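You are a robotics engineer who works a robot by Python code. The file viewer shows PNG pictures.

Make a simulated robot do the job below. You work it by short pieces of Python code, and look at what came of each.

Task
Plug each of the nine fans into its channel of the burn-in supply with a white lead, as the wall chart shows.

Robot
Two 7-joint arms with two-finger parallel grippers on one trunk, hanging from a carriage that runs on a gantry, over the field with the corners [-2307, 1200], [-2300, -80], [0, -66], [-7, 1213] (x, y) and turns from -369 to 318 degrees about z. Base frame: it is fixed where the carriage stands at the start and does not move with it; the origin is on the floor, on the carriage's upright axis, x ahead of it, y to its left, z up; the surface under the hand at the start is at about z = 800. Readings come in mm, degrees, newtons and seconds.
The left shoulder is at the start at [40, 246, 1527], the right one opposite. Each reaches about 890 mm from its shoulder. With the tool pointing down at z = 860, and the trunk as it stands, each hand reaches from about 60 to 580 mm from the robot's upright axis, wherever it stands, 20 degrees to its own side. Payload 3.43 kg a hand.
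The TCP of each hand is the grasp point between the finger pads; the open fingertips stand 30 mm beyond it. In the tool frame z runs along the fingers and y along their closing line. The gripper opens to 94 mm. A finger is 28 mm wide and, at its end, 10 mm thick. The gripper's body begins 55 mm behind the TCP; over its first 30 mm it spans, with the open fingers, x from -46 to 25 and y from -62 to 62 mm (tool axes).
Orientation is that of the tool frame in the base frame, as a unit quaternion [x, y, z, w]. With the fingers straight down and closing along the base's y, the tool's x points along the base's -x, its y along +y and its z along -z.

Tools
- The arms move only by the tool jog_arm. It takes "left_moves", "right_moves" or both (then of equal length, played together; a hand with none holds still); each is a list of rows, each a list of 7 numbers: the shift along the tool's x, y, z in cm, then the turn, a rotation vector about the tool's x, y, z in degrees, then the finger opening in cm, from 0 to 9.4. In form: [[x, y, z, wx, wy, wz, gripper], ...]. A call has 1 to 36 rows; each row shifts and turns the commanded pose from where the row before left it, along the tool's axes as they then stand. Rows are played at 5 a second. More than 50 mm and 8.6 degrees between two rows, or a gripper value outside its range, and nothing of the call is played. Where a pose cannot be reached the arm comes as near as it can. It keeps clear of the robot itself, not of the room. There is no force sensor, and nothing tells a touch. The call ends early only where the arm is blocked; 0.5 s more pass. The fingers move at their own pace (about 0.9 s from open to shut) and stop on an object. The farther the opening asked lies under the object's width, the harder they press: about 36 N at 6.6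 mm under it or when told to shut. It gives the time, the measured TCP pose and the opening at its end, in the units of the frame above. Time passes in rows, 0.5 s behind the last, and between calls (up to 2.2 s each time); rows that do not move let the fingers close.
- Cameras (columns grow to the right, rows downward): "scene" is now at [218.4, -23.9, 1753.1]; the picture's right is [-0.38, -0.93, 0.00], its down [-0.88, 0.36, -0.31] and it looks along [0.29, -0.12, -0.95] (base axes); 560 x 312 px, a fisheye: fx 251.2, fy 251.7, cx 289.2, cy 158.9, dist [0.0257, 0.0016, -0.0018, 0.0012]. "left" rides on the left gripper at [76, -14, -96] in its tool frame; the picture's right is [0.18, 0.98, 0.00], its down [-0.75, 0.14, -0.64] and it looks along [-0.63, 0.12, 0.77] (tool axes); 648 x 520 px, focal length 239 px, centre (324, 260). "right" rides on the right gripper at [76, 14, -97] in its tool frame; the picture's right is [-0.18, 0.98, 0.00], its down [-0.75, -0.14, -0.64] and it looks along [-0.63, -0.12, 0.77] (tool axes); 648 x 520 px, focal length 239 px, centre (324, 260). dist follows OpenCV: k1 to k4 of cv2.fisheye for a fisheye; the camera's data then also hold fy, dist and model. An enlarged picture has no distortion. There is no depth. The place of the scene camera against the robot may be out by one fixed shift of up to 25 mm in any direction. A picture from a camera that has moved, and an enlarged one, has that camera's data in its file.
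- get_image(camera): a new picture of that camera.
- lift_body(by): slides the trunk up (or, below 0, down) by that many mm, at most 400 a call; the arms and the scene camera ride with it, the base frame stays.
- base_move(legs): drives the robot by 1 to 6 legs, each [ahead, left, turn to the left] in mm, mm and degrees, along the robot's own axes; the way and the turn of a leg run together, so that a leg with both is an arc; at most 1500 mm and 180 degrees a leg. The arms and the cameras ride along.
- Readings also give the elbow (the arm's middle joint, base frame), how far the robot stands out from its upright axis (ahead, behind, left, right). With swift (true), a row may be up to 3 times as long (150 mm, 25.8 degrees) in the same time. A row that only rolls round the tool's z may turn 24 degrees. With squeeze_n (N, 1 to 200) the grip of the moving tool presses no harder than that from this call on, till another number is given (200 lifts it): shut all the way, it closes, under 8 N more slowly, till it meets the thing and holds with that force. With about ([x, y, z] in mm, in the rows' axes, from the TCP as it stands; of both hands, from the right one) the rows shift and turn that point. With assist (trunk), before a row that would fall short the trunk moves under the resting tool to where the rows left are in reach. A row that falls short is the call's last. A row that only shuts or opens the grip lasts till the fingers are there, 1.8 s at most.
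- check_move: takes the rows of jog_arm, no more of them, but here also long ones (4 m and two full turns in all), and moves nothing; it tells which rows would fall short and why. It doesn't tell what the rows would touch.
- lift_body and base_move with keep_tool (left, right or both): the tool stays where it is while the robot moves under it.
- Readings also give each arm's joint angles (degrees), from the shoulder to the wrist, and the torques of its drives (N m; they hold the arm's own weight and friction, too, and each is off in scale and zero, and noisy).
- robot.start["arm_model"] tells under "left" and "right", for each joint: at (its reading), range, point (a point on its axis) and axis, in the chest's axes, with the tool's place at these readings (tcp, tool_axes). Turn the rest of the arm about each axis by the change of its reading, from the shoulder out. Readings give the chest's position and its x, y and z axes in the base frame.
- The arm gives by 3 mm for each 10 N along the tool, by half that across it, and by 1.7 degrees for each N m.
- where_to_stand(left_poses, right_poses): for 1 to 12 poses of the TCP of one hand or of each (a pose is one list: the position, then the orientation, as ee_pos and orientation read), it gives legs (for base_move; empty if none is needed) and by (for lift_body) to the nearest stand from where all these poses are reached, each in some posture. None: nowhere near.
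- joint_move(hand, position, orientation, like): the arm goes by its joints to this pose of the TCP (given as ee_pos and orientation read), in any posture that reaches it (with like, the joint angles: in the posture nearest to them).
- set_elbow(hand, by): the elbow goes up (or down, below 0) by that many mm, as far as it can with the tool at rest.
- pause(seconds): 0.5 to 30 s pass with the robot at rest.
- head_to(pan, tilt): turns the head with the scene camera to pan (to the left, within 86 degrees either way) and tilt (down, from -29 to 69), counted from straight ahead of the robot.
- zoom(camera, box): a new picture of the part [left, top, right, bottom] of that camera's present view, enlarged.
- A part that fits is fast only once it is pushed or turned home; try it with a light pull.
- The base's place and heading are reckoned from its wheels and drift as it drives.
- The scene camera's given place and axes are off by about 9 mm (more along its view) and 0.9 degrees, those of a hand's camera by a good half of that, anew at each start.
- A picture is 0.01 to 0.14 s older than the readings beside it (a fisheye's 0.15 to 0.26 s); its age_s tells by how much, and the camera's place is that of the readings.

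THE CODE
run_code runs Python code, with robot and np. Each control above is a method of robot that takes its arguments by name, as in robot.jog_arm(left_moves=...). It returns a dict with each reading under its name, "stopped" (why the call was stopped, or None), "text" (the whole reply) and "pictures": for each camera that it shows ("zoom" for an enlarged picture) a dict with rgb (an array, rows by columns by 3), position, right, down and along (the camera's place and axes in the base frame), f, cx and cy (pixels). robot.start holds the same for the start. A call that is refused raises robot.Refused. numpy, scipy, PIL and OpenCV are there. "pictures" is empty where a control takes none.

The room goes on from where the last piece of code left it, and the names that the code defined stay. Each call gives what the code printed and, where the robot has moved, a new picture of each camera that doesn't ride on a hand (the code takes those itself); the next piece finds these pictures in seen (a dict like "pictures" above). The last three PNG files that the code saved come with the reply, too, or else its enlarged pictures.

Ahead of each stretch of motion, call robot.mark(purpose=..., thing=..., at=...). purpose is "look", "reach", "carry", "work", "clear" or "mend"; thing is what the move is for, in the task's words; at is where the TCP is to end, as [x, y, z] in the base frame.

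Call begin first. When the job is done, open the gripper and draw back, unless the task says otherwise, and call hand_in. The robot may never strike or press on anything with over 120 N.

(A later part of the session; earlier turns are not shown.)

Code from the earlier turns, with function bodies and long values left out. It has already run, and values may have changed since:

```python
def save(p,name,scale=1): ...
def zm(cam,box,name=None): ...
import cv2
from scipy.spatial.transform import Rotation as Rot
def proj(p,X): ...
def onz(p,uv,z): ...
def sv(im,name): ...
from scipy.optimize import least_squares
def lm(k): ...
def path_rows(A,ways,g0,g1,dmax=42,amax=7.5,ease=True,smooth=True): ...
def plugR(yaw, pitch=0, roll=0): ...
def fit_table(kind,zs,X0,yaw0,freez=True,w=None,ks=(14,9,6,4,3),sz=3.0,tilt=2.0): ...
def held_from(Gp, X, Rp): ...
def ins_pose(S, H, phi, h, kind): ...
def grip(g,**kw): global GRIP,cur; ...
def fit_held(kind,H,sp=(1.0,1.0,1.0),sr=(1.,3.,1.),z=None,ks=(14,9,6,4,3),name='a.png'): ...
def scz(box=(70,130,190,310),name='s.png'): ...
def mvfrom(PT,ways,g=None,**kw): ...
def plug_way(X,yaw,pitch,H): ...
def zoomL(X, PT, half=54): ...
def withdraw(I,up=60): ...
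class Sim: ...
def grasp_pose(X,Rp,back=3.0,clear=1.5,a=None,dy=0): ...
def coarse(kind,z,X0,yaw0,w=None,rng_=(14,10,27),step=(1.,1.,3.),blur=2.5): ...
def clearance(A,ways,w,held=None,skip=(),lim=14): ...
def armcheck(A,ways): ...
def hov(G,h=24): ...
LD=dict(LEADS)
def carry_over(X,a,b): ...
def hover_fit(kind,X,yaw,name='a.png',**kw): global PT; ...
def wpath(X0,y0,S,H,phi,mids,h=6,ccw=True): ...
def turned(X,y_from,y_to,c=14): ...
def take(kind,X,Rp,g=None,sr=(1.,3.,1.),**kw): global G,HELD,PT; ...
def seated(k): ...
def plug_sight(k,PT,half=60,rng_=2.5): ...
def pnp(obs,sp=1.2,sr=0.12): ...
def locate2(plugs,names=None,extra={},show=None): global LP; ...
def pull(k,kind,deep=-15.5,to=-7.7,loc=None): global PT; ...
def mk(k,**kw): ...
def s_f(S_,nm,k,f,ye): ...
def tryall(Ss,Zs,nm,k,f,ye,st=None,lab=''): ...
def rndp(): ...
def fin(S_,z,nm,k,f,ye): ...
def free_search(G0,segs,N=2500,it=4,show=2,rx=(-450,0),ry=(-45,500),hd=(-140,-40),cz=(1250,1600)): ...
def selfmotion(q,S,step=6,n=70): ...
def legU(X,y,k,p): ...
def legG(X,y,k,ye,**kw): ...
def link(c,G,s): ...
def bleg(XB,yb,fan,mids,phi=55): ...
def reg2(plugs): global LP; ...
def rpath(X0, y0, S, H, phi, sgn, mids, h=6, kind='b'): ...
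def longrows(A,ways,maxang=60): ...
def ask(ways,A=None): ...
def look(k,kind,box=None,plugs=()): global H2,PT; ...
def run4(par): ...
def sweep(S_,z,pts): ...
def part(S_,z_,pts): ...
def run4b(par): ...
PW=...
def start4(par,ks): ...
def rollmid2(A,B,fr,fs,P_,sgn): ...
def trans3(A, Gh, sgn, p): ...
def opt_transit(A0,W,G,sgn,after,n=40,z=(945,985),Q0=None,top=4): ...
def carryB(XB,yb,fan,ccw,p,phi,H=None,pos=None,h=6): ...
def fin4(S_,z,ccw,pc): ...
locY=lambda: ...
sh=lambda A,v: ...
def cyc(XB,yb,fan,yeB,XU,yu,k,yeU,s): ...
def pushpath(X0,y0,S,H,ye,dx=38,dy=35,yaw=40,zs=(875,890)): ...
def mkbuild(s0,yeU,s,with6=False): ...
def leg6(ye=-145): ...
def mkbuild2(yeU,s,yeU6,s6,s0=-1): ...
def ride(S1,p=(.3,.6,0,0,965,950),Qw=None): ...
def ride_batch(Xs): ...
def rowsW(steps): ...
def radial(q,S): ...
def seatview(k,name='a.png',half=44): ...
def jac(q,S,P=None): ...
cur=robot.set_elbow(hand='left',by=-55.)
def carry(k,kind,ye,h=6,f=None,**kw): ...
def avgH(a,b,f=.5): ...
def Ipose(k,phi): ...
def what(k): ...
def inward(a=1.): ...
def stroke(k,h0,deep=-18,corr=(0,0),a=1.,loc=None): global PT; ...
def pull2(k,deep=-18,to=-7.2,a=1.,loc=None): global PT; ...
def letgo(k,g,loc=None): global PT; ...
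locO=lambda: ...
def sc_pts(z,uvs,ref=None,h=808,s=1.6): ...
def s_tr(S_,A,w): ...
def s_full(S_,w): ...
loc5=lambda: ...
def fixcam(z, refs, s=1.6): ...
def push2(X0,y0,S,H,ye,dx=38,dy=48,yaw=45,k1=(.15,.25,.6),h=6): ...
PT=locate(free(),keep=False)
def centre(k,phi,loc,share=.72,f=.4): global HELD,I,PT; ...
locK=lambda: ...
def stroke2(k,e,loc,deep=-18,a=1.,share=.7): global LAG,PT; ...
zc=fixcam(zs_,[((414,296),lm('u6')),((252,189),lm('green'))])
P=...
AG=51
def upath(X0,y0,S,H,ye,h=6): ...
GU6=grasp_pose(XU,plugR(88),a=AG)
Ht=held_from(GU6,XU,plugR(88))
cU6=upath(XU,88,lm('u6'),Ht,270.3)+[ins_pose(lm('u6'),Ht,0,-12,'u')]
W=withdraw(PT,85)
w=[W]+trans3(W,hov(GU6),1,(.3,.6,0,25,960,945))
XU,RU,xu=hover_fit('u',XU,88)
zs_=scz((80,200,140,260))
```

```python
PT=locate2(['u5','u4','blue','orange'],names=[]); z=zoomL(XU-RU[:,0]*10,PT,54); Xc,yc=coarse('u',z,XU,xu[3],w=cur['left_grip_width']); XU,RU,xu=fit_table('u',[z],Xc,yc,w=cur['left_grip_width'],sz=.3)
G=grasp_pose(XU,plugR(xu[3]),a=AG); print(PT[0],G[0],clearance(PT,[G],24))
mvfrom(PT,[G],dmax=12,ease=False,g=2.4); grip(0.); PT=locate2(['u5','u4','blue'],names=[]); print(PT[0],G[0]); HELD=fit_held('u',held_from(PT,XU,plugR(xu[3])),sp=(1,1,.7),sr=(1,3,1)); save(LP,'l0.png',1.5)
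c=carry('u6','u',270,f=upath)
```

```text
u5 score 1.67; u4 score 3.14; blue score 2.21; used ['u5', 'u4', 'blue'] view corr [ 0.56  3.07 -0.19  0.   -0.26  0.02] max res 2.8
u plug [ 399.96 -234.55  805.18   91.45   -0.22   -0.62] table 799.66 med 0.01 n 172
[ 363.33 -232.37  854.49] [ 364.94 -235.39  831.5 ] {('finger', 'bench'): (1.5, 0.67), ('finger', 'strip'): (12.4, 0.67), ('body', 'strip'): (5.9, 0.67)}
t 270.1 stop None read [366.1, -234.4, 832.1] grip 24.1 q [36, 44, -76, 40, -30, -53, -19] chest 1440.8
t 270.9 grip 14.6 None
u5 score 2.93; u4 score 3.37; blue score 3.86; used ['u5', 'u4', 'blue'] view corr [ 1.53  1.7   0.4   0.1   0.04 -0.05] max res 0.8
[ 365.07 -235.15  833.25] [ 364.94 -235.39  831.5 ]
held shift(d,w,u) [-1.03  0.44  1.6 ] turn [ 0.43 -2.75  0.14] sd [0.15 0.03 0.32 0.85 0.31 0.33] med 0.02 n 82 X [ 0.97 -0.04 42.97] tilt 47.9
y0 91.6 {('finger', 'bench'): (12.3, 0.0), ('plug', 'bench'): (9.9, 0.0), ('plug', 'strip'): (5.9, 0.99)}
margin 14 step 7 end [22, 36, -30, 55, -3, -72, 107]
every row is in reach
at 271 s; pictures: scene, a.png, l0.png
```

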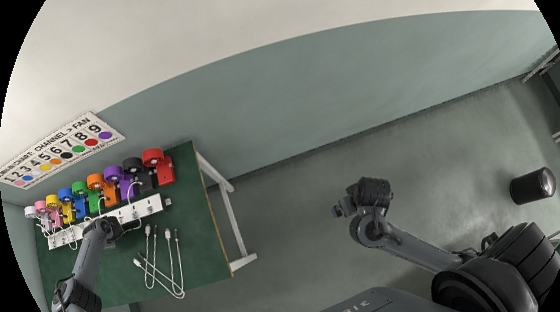

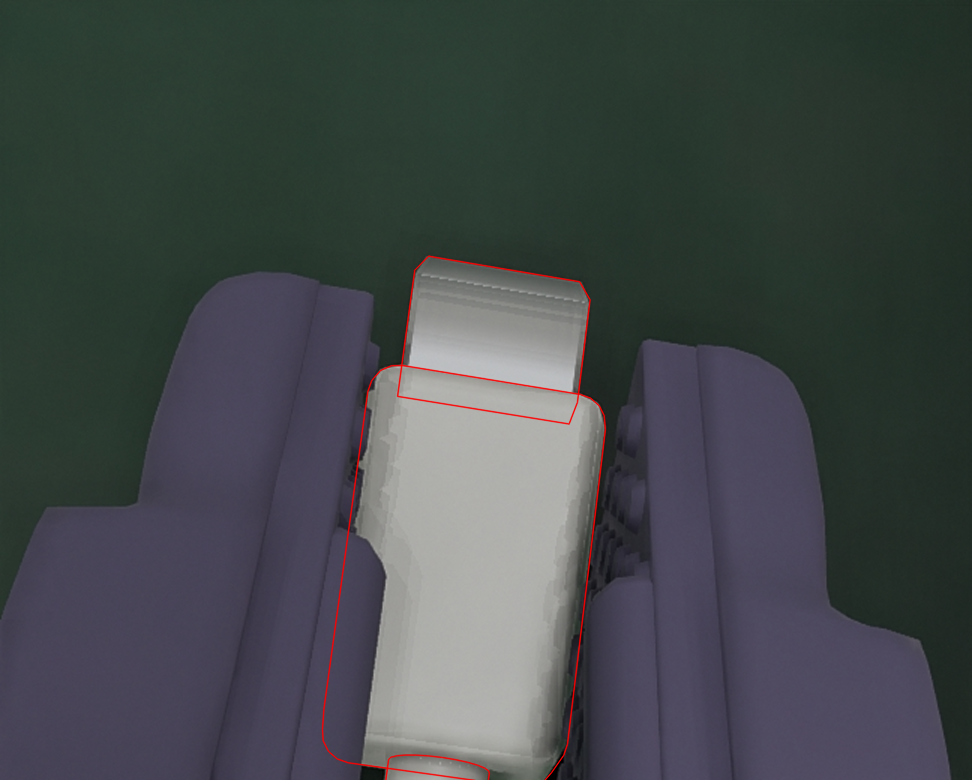

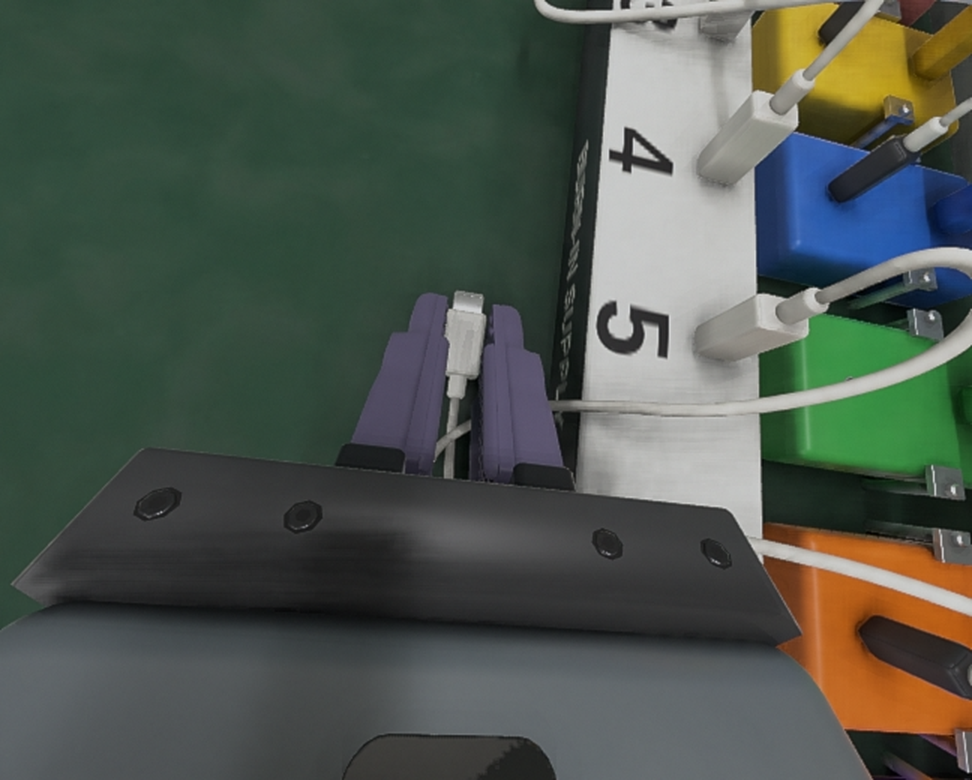

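```python
HELD=(HELD[0],HELD[1]@Rot.from_rotvec(np.radians([0,1.2,0])).as_matrix())
def upath(X0,y0,S,H,ye,h=6):
    X0=np.asarray(X0,float); E=np.r_[S[:2],S[2]+8.92+h]
    return [plug_way(X0+[-3,24,13],y0,2,H),plug_way([368,-190,866],y0+(ye-y0)*.18,28,H),plug_way([298,-245,892],y0+(ye-y0)*.65,75,H),plug_way(E+[-30,10,12],y0+(ye-y0)*.97,90,H),plug_way(E,ye,90,H)]
c=carry('u6','u',270,f=upath); print(len(path_rows(PT,c,0,0)[0]))
robot.mark(purpose='carry',thing="the lead's flat plug to channel 6",at=c[-1][0].round(1).tolist())
mvfrom(PT,c); look('u6','u',box=(70,170,170,270),plugs=['orange','u5']); print(PT[0],c[-1][0])
```

```text
y0 91.6 {('finger', 'bench'): (8.4, 0.0), ('plug', 'bench'): (6.4, 0.0), ('plug', 'strip'): (5.9, 0.99)}
margin 14 step 6 end [23, 37, -29, 55, -9, -72, 112]
every row is in reach
29
t 277.2 stop None read [295.9, -318.5, 887.3] grip 14.6 q [22, 37, -30, 55, -9, -71, 112] chest 1441.9
orange score 3.72; u5 score 1.77; used ['u6', 'u7', 'green', 'orange', 'u5'] view corr [-1.05  0.32  0.06 -0.03  0.02  0.01] max res 17.1
held shift(d,w,u) [ 0.04 -0.14 -0.22] turn [-0.86 -0.66 -0.93] sd [0.13 0.04 0.31 0.56 0.46 0.27] med 0.13 n 83 X [ 0.83  0.1  43.14] tilt 48.5
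tip - socket [ 1.26 -0.47  5.11] axis [-0.1 -0.2] yaw of width -0.3
tip - socket [ 1.37 -0.19  5.07] axis [-0.8  0.7] yaw of width 0.5
[ 295.08 -319.5   887.21] [ 293.75 -319.35  888.05]
at 277 s; pictures: scene, a.png, l0.png, s.png
```

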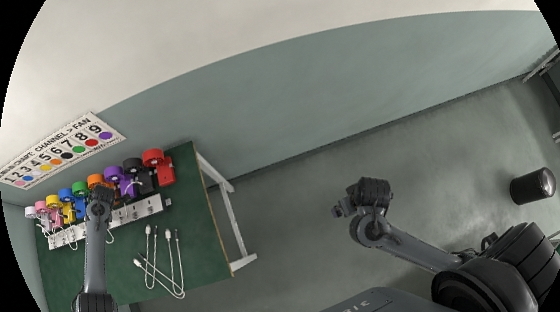

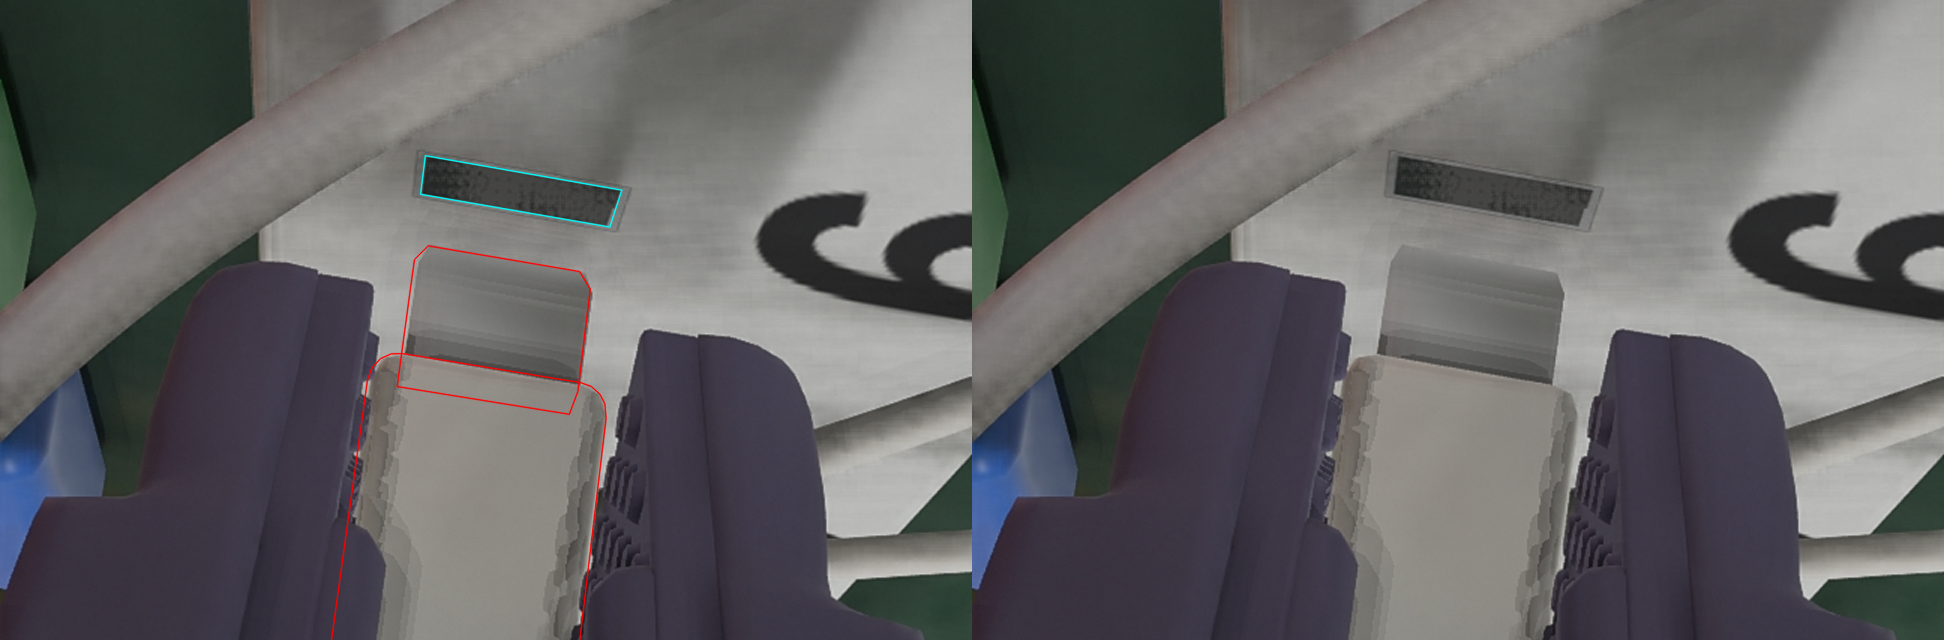

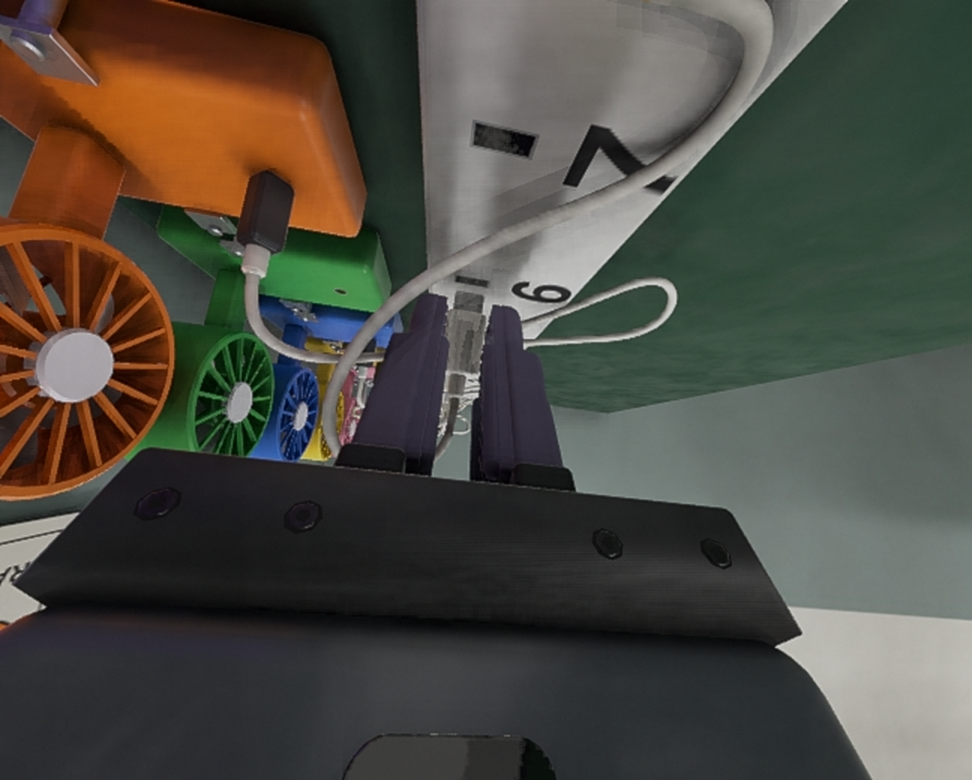

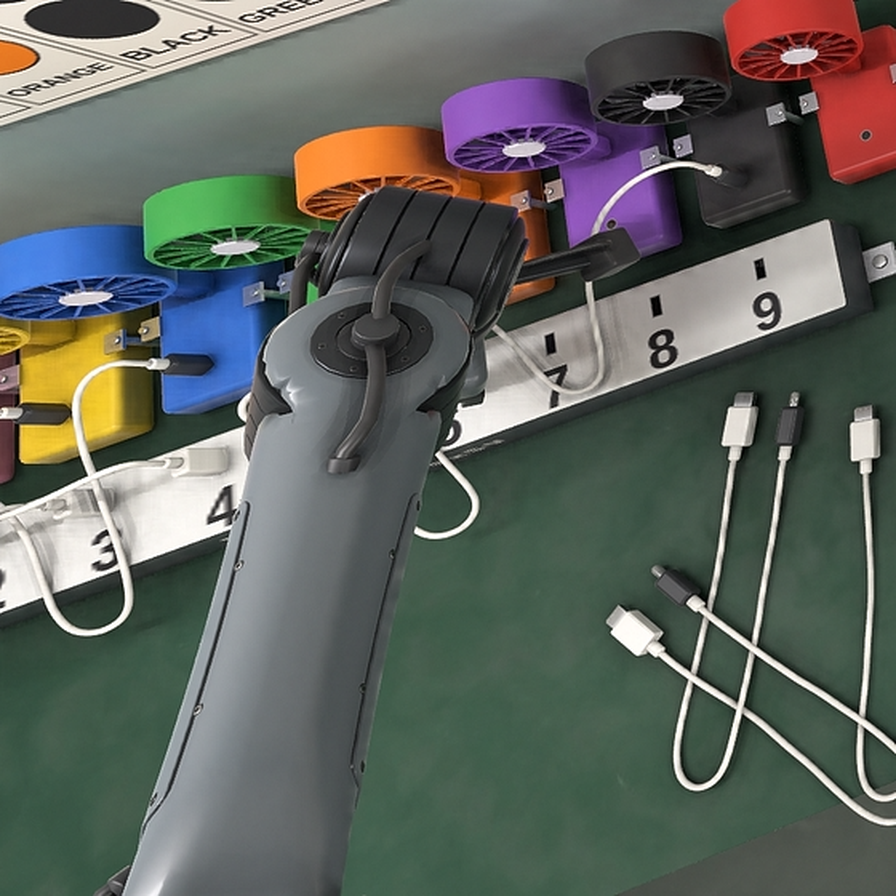

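```python
loc6=lambda:locate2(['orange'],names=['u7','green'])
e=centre('u6',0,loc6)
```

```text
tip - socket [ 1.3  -0.36  5.09] axis [-0.4  0.2] yaw of width 0.0
t 277.9 stop None read [294.3, -316.5, 882.4] grip 14.6 q [23, 37, -31, 54, -8, -71, 113] chest 1441.9
orange score 3.74; used ['u7', 'green', 'orange'] view corr [-1.35 -0.12 -1.42  0.03 -0.02 -0.04] max res 1.6
tip - socket [-0.02  0.36  1.17] axis [0.1 0.1] yaw of width 0.1
at 278 s; pictures: scene, a.png
```

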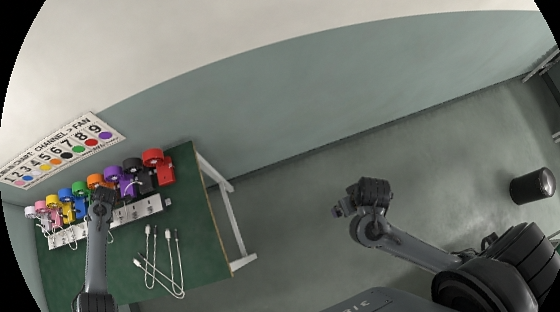

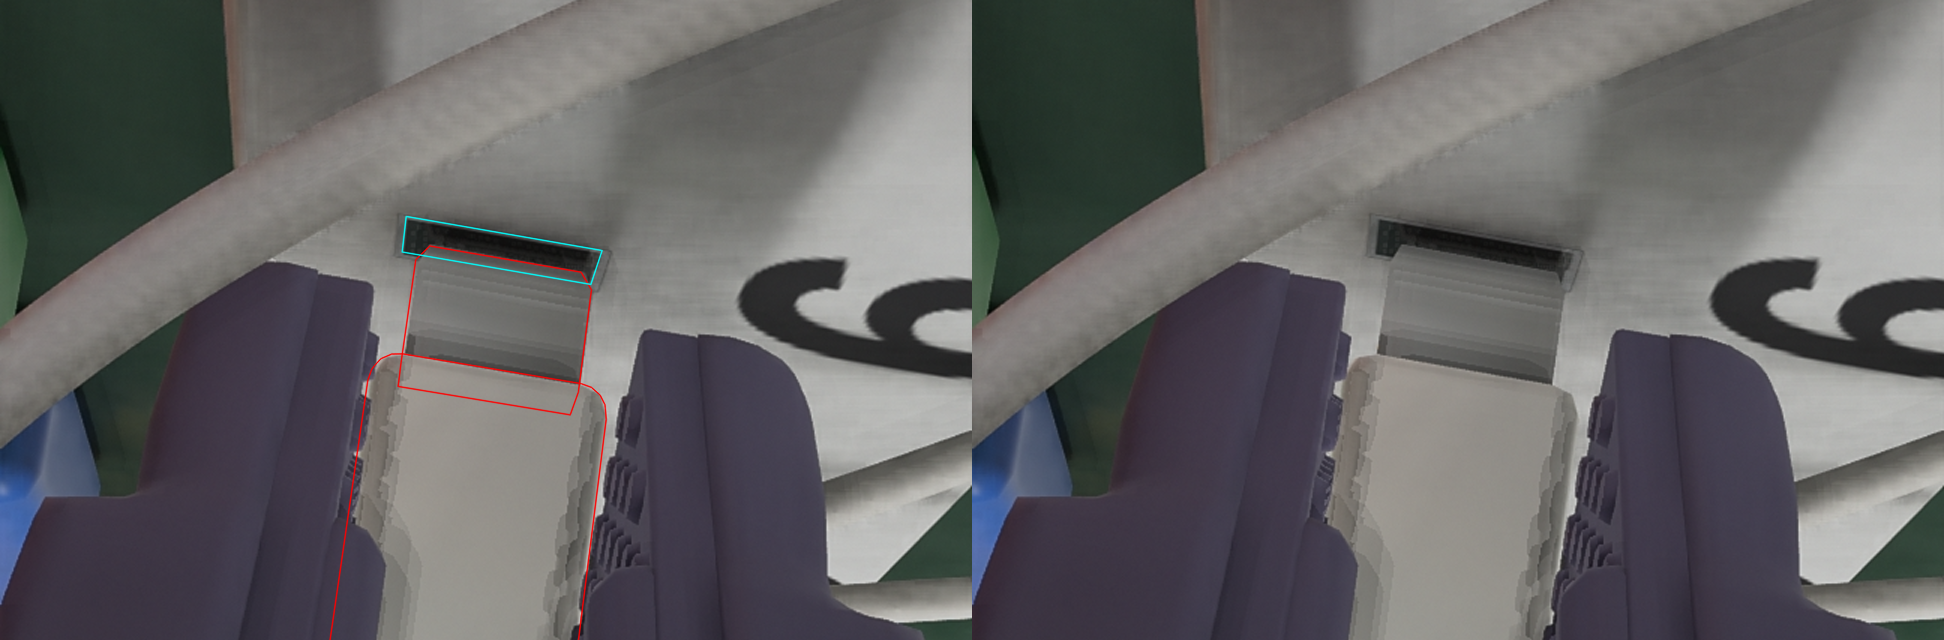

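```python
e=stroke2('u6',e,loc6,a=1.)
```

```text
t 279.2 stop None read [293.7, -318.0, 872.4] grip 14.6 q [24, 36, -34, 50, -6, -70, 113] chest 1442.9
[9.98, 3.8, 4.53, 1.1, -0.58, 3.01, -0.05]
orange score 3.74; used ['u7', 'green', 'orange'] view corr [-0.63  0.35 -1.87 -0.07  0.06 -0.16] max res 2.3
tip - socket [ 0.16 -0.31 -9.05] axis [1.1 0.2] yaw of width 0.6
at 279 s; pictures: scene, a.png
```

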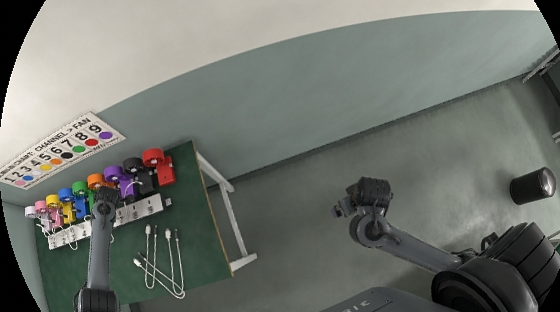

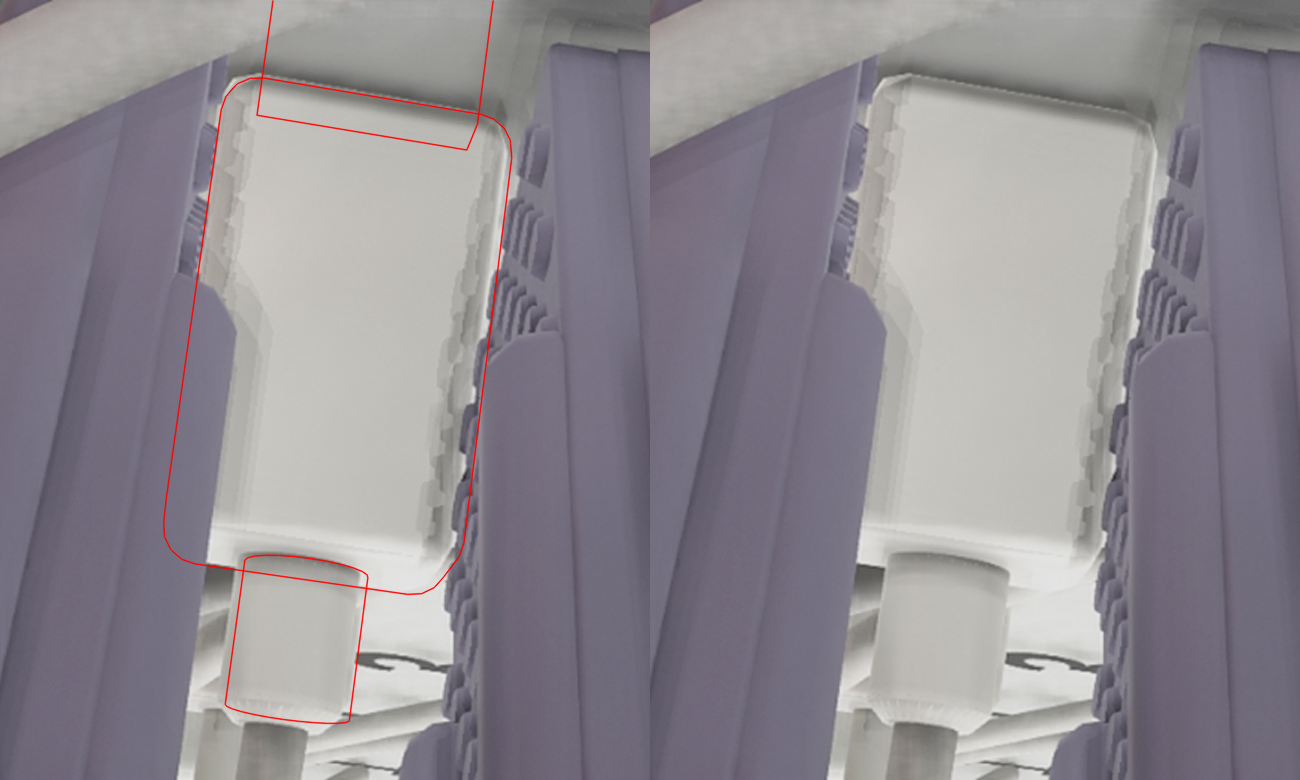

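```python
e=pull2('u6',a=1.,to=-8.0,loc=loc6)
if e[2]<-8.6: letgo('u6',2.4,loc=loc6)
else: seatview('u6')
```

```text
t 279.9 stop None read [294.2, -317.6, 872.9] grip 14.6 torq [16.84, 10.75, 8.15, 3.52, 1.38, -0.55, -0.15]
rose 0.5
orange score 3.72; used ['u7', 'green', 'orange'] view corr [-1.31 -0.12 -0.84 -0.02 -0.03 -0.1 ] max res 2.0
tip - socket [ 0.02 -0.28 -8.93] axis [0.2 0.1] yaw of width 0.1
t 280.7 grip 23.5 None
sprang -0.2
orange score 3.74; used ['u7', 'green', 'orange'] view corr [-1.33  0.03 -1.01 -0.03 -0.04 -0.09] max res 1.4
at 281 s; pictures: scene, a.png, l0.png
```

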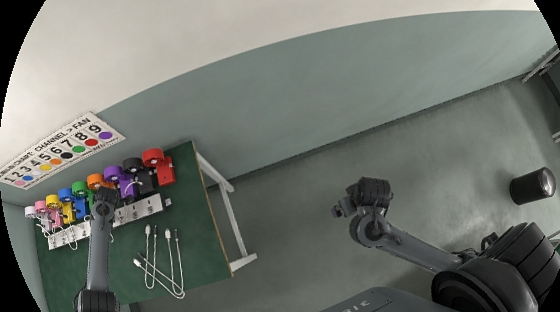

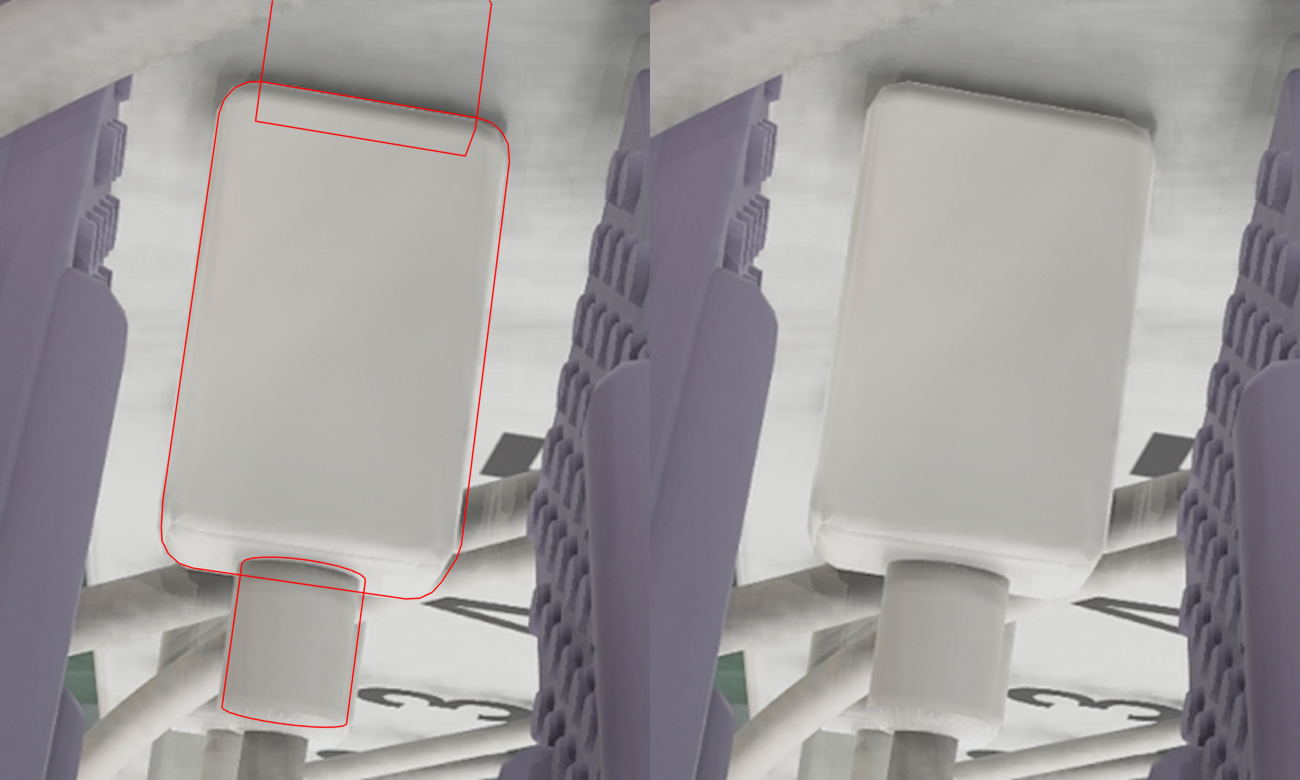

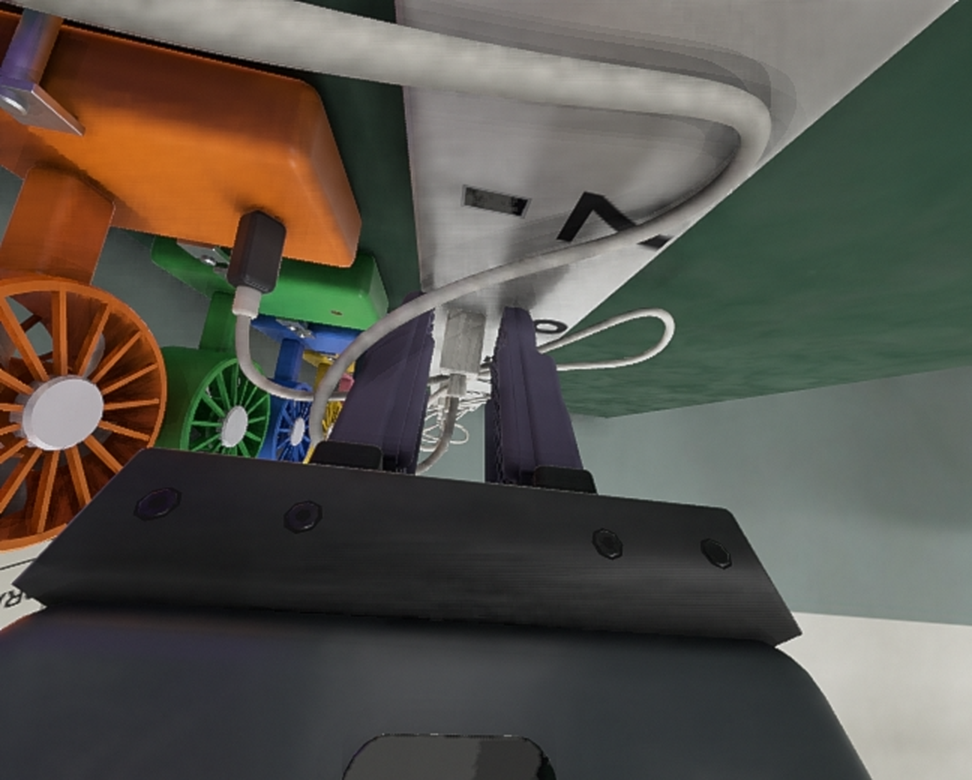

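```python
zA=zm('scene',[125,215,195,305]); save(zA,'s.png',1.8)
t1=zm('scene',[138,255,168,285]); t2=zm('scene',[162,275,192,305]); sv(np.hstack([cv2.resize(t1['rgb'],None,fx=1.6,fy=1.6,interpolation=cv2.INTER_CUBIC),cv2.resize(t2['rgb'],None,fx=1.6,fy=1.6,interpolation=cv2.INTER_CUBIC)]),'b.png'); print(zA['rgb'].shape)
```

```text
(560, 560, 3)
at 281 s; pictures: s.png, b.png
```

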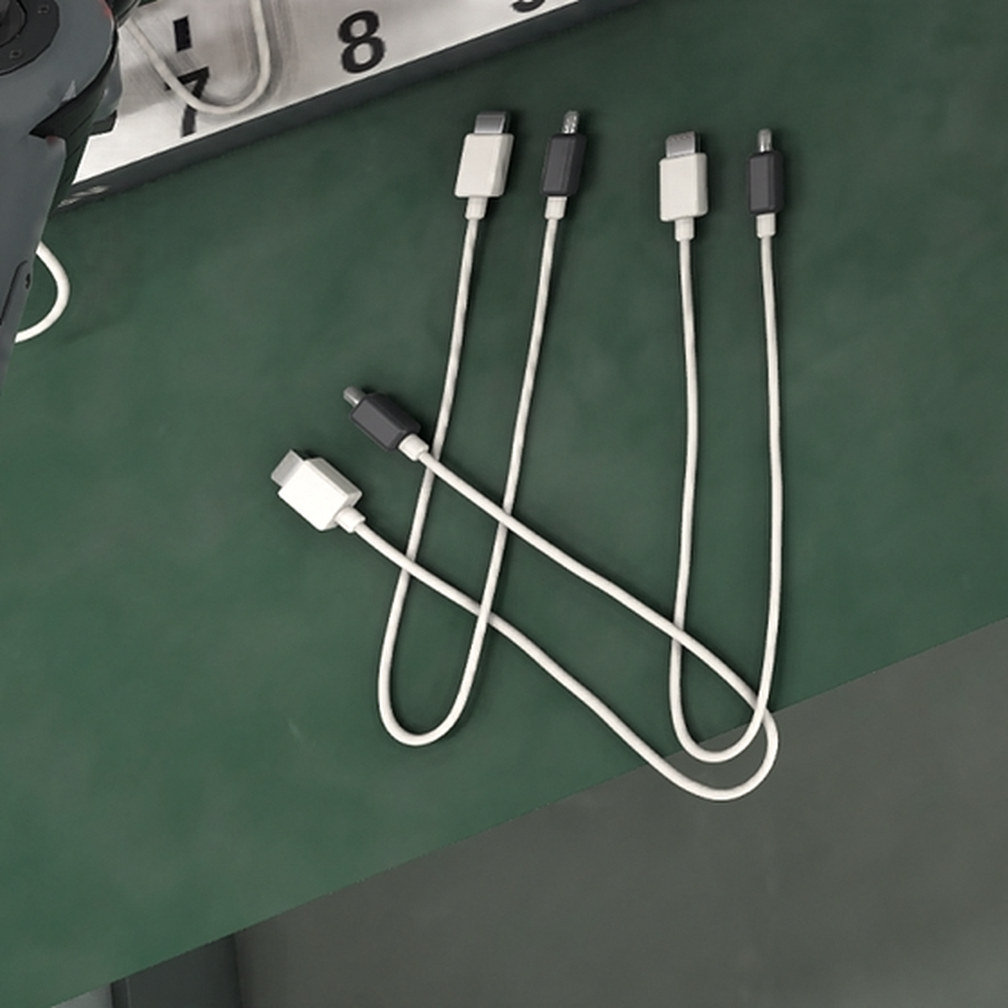

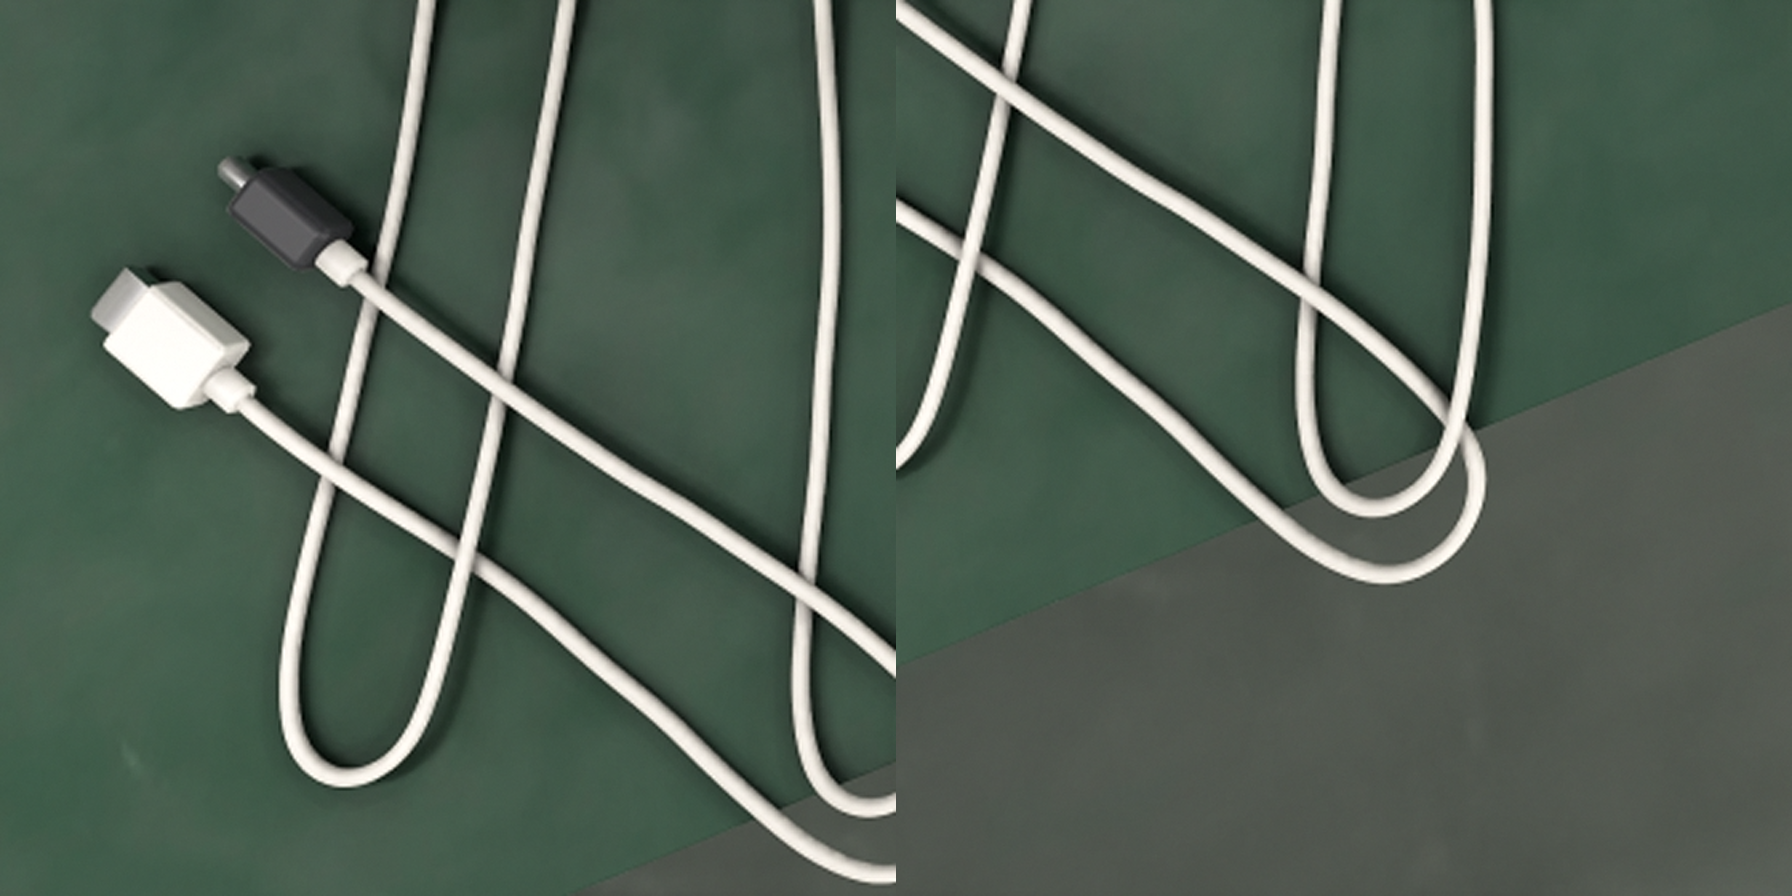

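```python
S_=Sim([7],leads=LD,**PW[0]); m=S_.m
print(m.nq,m.nv,m.nbody,m.ngeom,m.opt.timestep,m.opt.integrator,m.opt.cone,m.opt.iterations)
for i in list(range(m.nbody)):
    n=m.body(i).name
    if n.startswith('c7_') and int(n[3:]) not in (0,1,21): continue
    print(n,m.body_parentid[i],m.body_pos[i].round(4),m.body_quat[i].round(3),m.body_mass[i].round(4),[(m.jnt_type[j],m.jnt_stiffness[j].round(4),m.jnt_axis[j].tolist(),m.dof_damping[m.jnt_dofadr[j]].round(5),m.dof_armature[m.jnt_dofadr[j]],m.dof_frictionloss[m.jnt_dofadr[j]]) for j in range(m.body_jntadr[i],m.body_jntadr[i]+m.body_jntnum[i])],[(m.geom_type[g],m.geom_size[g].round(4).tolist(),m.geom_pos[g].round(4).tolist(),m.geom_contype[g],m.geom_conaffinity[g],m.geom_friction[g][0]) for g in range(m.body_geomadr[i],m.body_geomadr[i]+m.body_geomnum[i])][:6])
print(m.body_geomnum[0],[ (m.geom_type[g],(m.geom_size[g]*1000).round().tolist(),(m.geom_pos[g]*1000).round().tolist()) for g in range(m.body_geomnum[0])][:14])
zA2=zm('scene',[95,170,195,305]); save(zA2,'s.png',1.8)
```

```text
73 72 30 76 0.002 3 1 100
world 0 [0. 0. 0.] [1. 0. 0. 0.] 0.0 [] [(np.int32(6), [0.48, 0.265, 0.02], [0.39, -0.25, 0.78], np.int32(1), np.int32(2), np.float64(0.9)), (np.int32(6), [0.332, 0.0315, 0.02], [0.392, -0.307, 0.82], np.int32(1), np.int32(2), np.float64(0.9)), (np.int32(6), [0.01, 0.5, 0.3], [0.885, -0.1, 1.0], np.int32(1), np.int32(2), np.float64(0.9)), (np.int32(6), [0.6, 0.01, 0.3], [0.4, -0.535, 1.0], np.int32(1), np.int32(2), np.float64(0.9)), (np.int32(6), [0.33, 0.002, 0.015], [0.392, -0.2777, 0.816], np.int32(1), np.int32(6), np.float64(0.9)), (np.int32(6), [0.032, 0.055, 0.013], [0.752, -0.418, 0.813], np.int32(1), np.int32(2), np.float64(0.9))]
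h 0 [0. 0. 2.] [1. 0. 0. 0.] 1.2352 [] [(np.int32(6), [0.025, 0.062, 0.032], [0.0, 0.0, -0.087], np.int32(1), np.int32(2), np.float64(0.9)), (np.int32(6), [0.012, 0.021, 0.025], [-0.034, 0.0, -0.08], np.int32(1), np.int32(2), np.float64(0.9)), (np.int32(5), [0.045, 0.06, 0.0], [0.0, 0.0, -0.175], np.int32(1), np.int32(2), np.float64(0.9)), (np.int32(6), [0.016, 0.016, 0.012], [0.079, -0.008, -0.1], np.int32(1), np.int32(2), np.float64(0.9))]
f0 0 [0. 0. 2.] [1. 0. 0. 0.] 0.0262 [] [(np.int32(6), [0.014, 0.0055, 0.0425], [0.0, 0.0, -0.0125], np.int32(1), np.int32(2), np.float64(0.9))]
f1 0 [0. 0. 2.] [1. 0. 0. 0.] 0.0262 [] [(np.int32(6), [0.014, 0.0055, 0.0425], [0.0, 0.0, -0.0125], np.int32(1), np.int32(2), np.float64(0.9))]
u7 0 [ 0.26 -0.14  0.81] [ 0.91  0.    0.   -0.41] 0.0206 [(np.int32(0), np.float64(0.0), [0.0, 0.0, 1.0], np.float64(0.0), np.float64(0.0), np.float64(0.0))] [(np.int32(6), [0.013, 0.008, 0.0055], [-0.013, 0.0, 0.0], np.int32(2), np.int32(7), np.float64(0.9)), (np.int32(3), [0.003, 0.003, 0.0], [-0.029, 0.0, 0.0], np.int32(2), np.int32(7), np.float64(0.9)), (np.int32(6), [0.0045, 0.006, 0.002], [0.0045, 0.0, 0.0], np.int32(4), np.int32(0), np.float64(0.9))]
c7_0 4 [-0.03  0.    0.  ] [0.01 0.   0.   1.  ] 0.0003 [(np.int32(3), np.float64(0.0089), [0.0, 1.0, 0.0], np.float64(0.00036), np.float64(2e-07), np.float64(0.0)), (np.int32(3), np.float64(0.0089), [0.0, 0.0, 1.0], np.float64(0.00036), np.float64(2e-07), np.float64(0.0)), (np.int32(3), np.float64(0.0027), [1.0, 0.0, 0.0], np.float64(0.00011), np.float64(2e-07), np.float64(0.0))] [(np.int32(3), [0.0018, 0.009, 0.0], [0.009, 0.0, 0.0], np.int32(2), np.int32(7), np.float64(0.9))]
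c7_1 5 [0.02 0.   0.  ] [1. 0. 0. 0.] 0.0003 [(np.int32(3), np.float64(0.0089), [0.0, 1.0, 0.0], np.float64(0.00036), np.float64(2e-07), np.float64(0.0)), (np.int32(3), np.float64(0.0089), [0.0, 0.0, 1.0], np.float64(0.00036), np.float64(2e-07), np.float64(0.0)), (np.int32(3), np.float64(0.0027), [1.0, 0.0, 0.0], np.float64(0.00011), np.float64(2e-07), np.float64(0.0))] [(np.int32(3), [0.0018, 0.009, 0.0], [0.009, 0.0, 0.0], np.int32(2), np.int32(7), np.float64(0.9))]
c7_21 25 [ 0.02 -0.    0.  ] [1. 0. 0. 0.] 0.0003 [(np.int32(3), np.float64(0.0089), [0.0, 1.0, 0.0], np.float64(0.00036), np.float64(2e-07), np.float64(0.0)), (np.int32(3), np.float64(0.0089), [0.0, 0.0, 1.0], np.float64(0.00036), np.float64(2e-07), np.float64(0.0)), (np.int32(3), np.float64(0.0027), [1.0, 0.0, 0.0], np.float64(0.00011), np.float64(2e-07), np.float64(0.0))] [(np.int32(3), [0.0018, 0.009, 0.0], [0.009, 0.0, 0.0], np.int32(2), np.int32(7), np.float64(0.9))]
b7 26 [ 0.05 -0.    0.  ] [ 1.    0.    0.   -0.01] 0.0176 [] [(np.int32(6), [0.013, 0.006, 0.006], [-0.013, 0.0, 0.0], np.int32(2), np.int32(7), np.float64(0.9)), (np.int32(3), [0.003, 0.003, 0.0], [-0.029, 0.0, 0.0], np.int32(2), np.int32(7), np.float64(0.9)), (np.int32(3), [0.0027, 0.0032, 0.0], [0.0032, 0.0, 0.0], np.int32(4), np.int32(0), np.float64(0.9))]
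mu7 0 [0. 0. 0.] [1. 0. 0. 0.] 0.0 [] []
mb7 0 [0. 0. 0.] [1. 0. 0. 0.] 0.0 [] []
42 [(np.int32(6), [480.0, 265.0, 20.0], [390.0, -250.0, 780.0]), (np.int32(6), [332.0, 32.0, 20.0], [392.0, -307.0, 820.0]), (np.int32(6), [10.0, 500.0, 300.0], [885.0, -100.0, 1000.0]), (np.int32(6), [600.0, 10.0, 300.0], [400.0, -535.0, 1000.0]), (np.int32(6), [330.0, 2.0, 15.0], [392.0, -278.0, 816.0]), (np.int32(6), [32.0, 55.0, 13.0], [752.0, -418.0, 813.0]), (np.int32(5), [39.0, 20.0, 0.0], [752.0, -452.0, 897.0]), (np.int32(6), [8.0, 6.0, 20.0], [752.0, -455.0, 845.0]), (np.int32(6), [32.0, 55.0, 13.0], [662.0, -418.0, 813.0]), (np.int32(5), [39.0, 20.0, 0.0], [662.0, -452.0, 897.0]), (np.int32(6), [8.0, 6.0, 20.0], [662.0, -455.0, 845.0]), (np.int32(6), [32.0, 55.0, 13.0], [572.0, -418.0, 813.0]), (np.int32(5), [39.0, 20.0, 0.0], [572.0, -452.0, 897.0]), (np.int32(6), [8.0, 6.0, 20.0], [572.0, -455.0, 845.0])]
at 281 s; pictures: s.png
```

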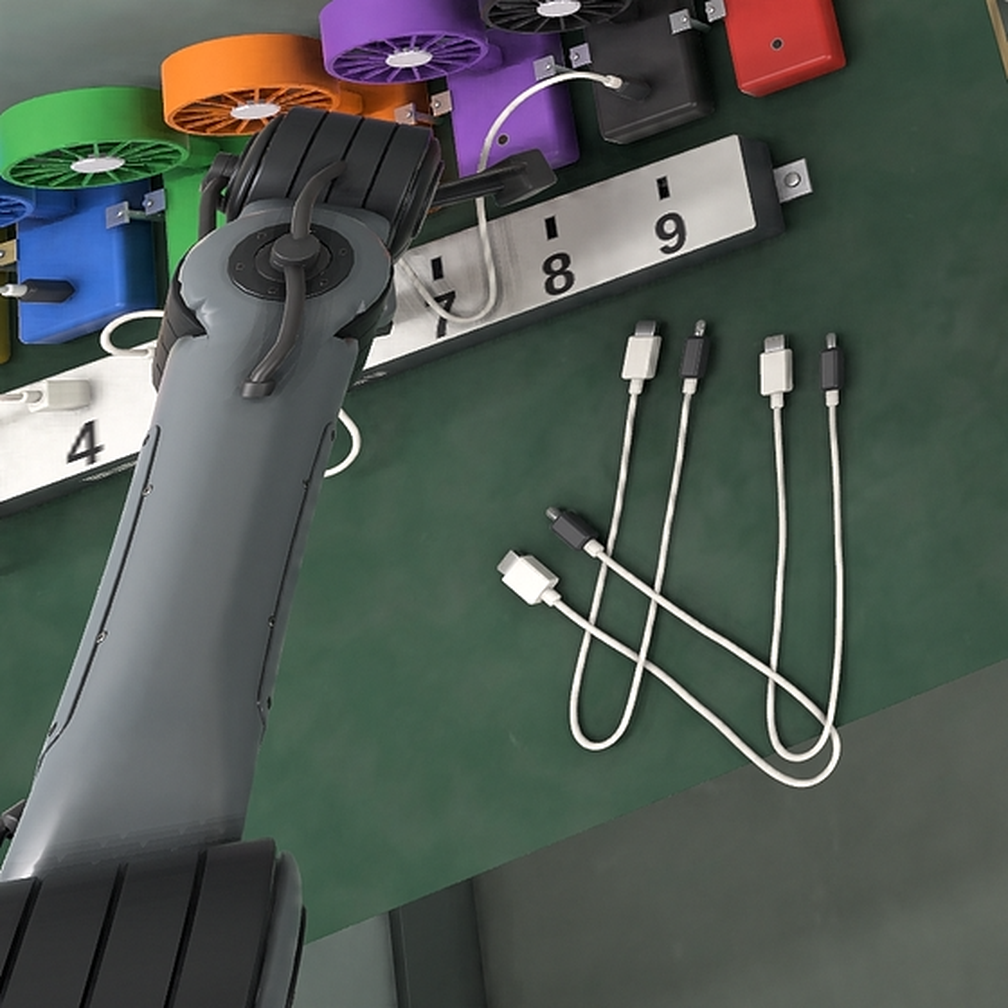

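```python
def fixcam2(z,refs,s):
    def mk_(x,z):
        q=dict(z); R=Rot.from_rotvec(np.radians(x[3:])).as_matrix(); q['position']=np.array(z['position'])+x[:3]
        for k in ('right','down','along'): q[k]=R@np.array(z[k])
        return q
    f=lambda x:np.r_[np.concatenate([proj(mk_(x,z),np.asarray(X,float))-np.array(uv)/s for uv,X in refs])/.5,x[:3]/12,x[3:]/1.]
    r=least_squares(f,np.zeros(6)); print('fix',r.x.round(1),r.fun[:-6].round(1)); return lambda zz:mk_(r.x,zz)
fx_=fixcam2(zA2,[((437,267),lm('u7')),((550,227),lm('u8')),((662,187),lm('u9')),((503,139),lm('purple')),((777,44),lm('red'))],1.8); cA=fx_(zA)
tr7=[(299,473),(342,510),(358,526),(413,568),(487,614),(540,655),(610,720),(670,775),(720,795),(760,778),(774,742),(757,708),(720,668),(678,634),(600,584),(507,520),(430,462),(405,440),(365,404)]
tr8=[(490,136),(478,194),(474,220),(458,330),(435,455),(410,570),(389,665),(385,710),(398,736),(420,741),(448,724),(470,676),(487,614),(507,515),(532,370),(553,222),(558,196),(568,137)]
tr9=[(681,156),(683,216),(685,242),(691,360),(690,490),(680,625),(674,690),(682,738),(712,757),(745,742),(765,700),(774,600),(776,480),(772,360),(766,238),(765,212),(765,154)]
def to3(tr,h=803): return np.array([onz(cA,np.array(u)/1.8,h if 1<i<len(tr)-2 else 807) for i,u in enumerate(tr)])
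T7,T8,T9=to3(tr7),to3(tr8),to3(tr9)
for T_ in (T7,T8,T9): print(np.round(T_[:,:2]).astype(int).tolist(), np.linalg.norm(np.diff(T_[:,:2],axis=0),axis=1).sum().round())
print(S_.m.qpos_spring[7:40].round(2)); print([S_.m.body_quat[S_.m.body('c7_%d'%i).id].round(2).tolist() for i in (8,9,10,11,12)])
```

```text
fix [-11.   12.6  -4.8   0.   -0.1   0. ] [-0.3  0.   0.7 -0.2  0.5  0.4 -0.6 -0.5 -0.3  0.2]
[[249, -134], [235, -114], [232, -106], [213, -83], [187, -56], [170, -34], [148, -1], [129, 26], [112, 40], [96, 39], [88, 29], [92, 15], [103, -4], [116, -22], [143, -51], [174, -87], [201, -120], [207, -131], [220, -151]] 477.0
[[155, -240], [163, -218], [169, -208], [182, -167], [198, -122], [214, -82], [227, -51], [231, -35], [227, -25], [220, -20], [208, -22], [197, -36], [187, -56], [174, -89], [155, -140], [137, -196], [131, -205], [123, -228]] 475.0
[[79, -203], [83, -178], [86, -168], [92, -121], [102, -72], [115, -25], [122, -3], [122, 15], [112, 26], [99, 25], [88, 13], [78, -21], [68, -64], [60, -110], [53, -158], [49, -168], [45, -191]] 476.0
[0. 0. 0. 0. 0. 0. 0. 0. 0. 0. 0. 0. 0. 0. 0. 0. 0. 0. 0. 0. 0. 0. 0. 0. 0. 0. 0. 0. 0. 0. 0. 0. 0.]
[[1.0, 0.0, 0.0, -0.0], [1.0, 0.0, 0.0, 0.05], [0.9, 0.0, 0.0, 0.43], [0.86, 0.0, 0.0, 0.5], [0.89, 0.0, 0.0, 0.46]]
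at 281 s; pictures: none, as the robot has not moved
```

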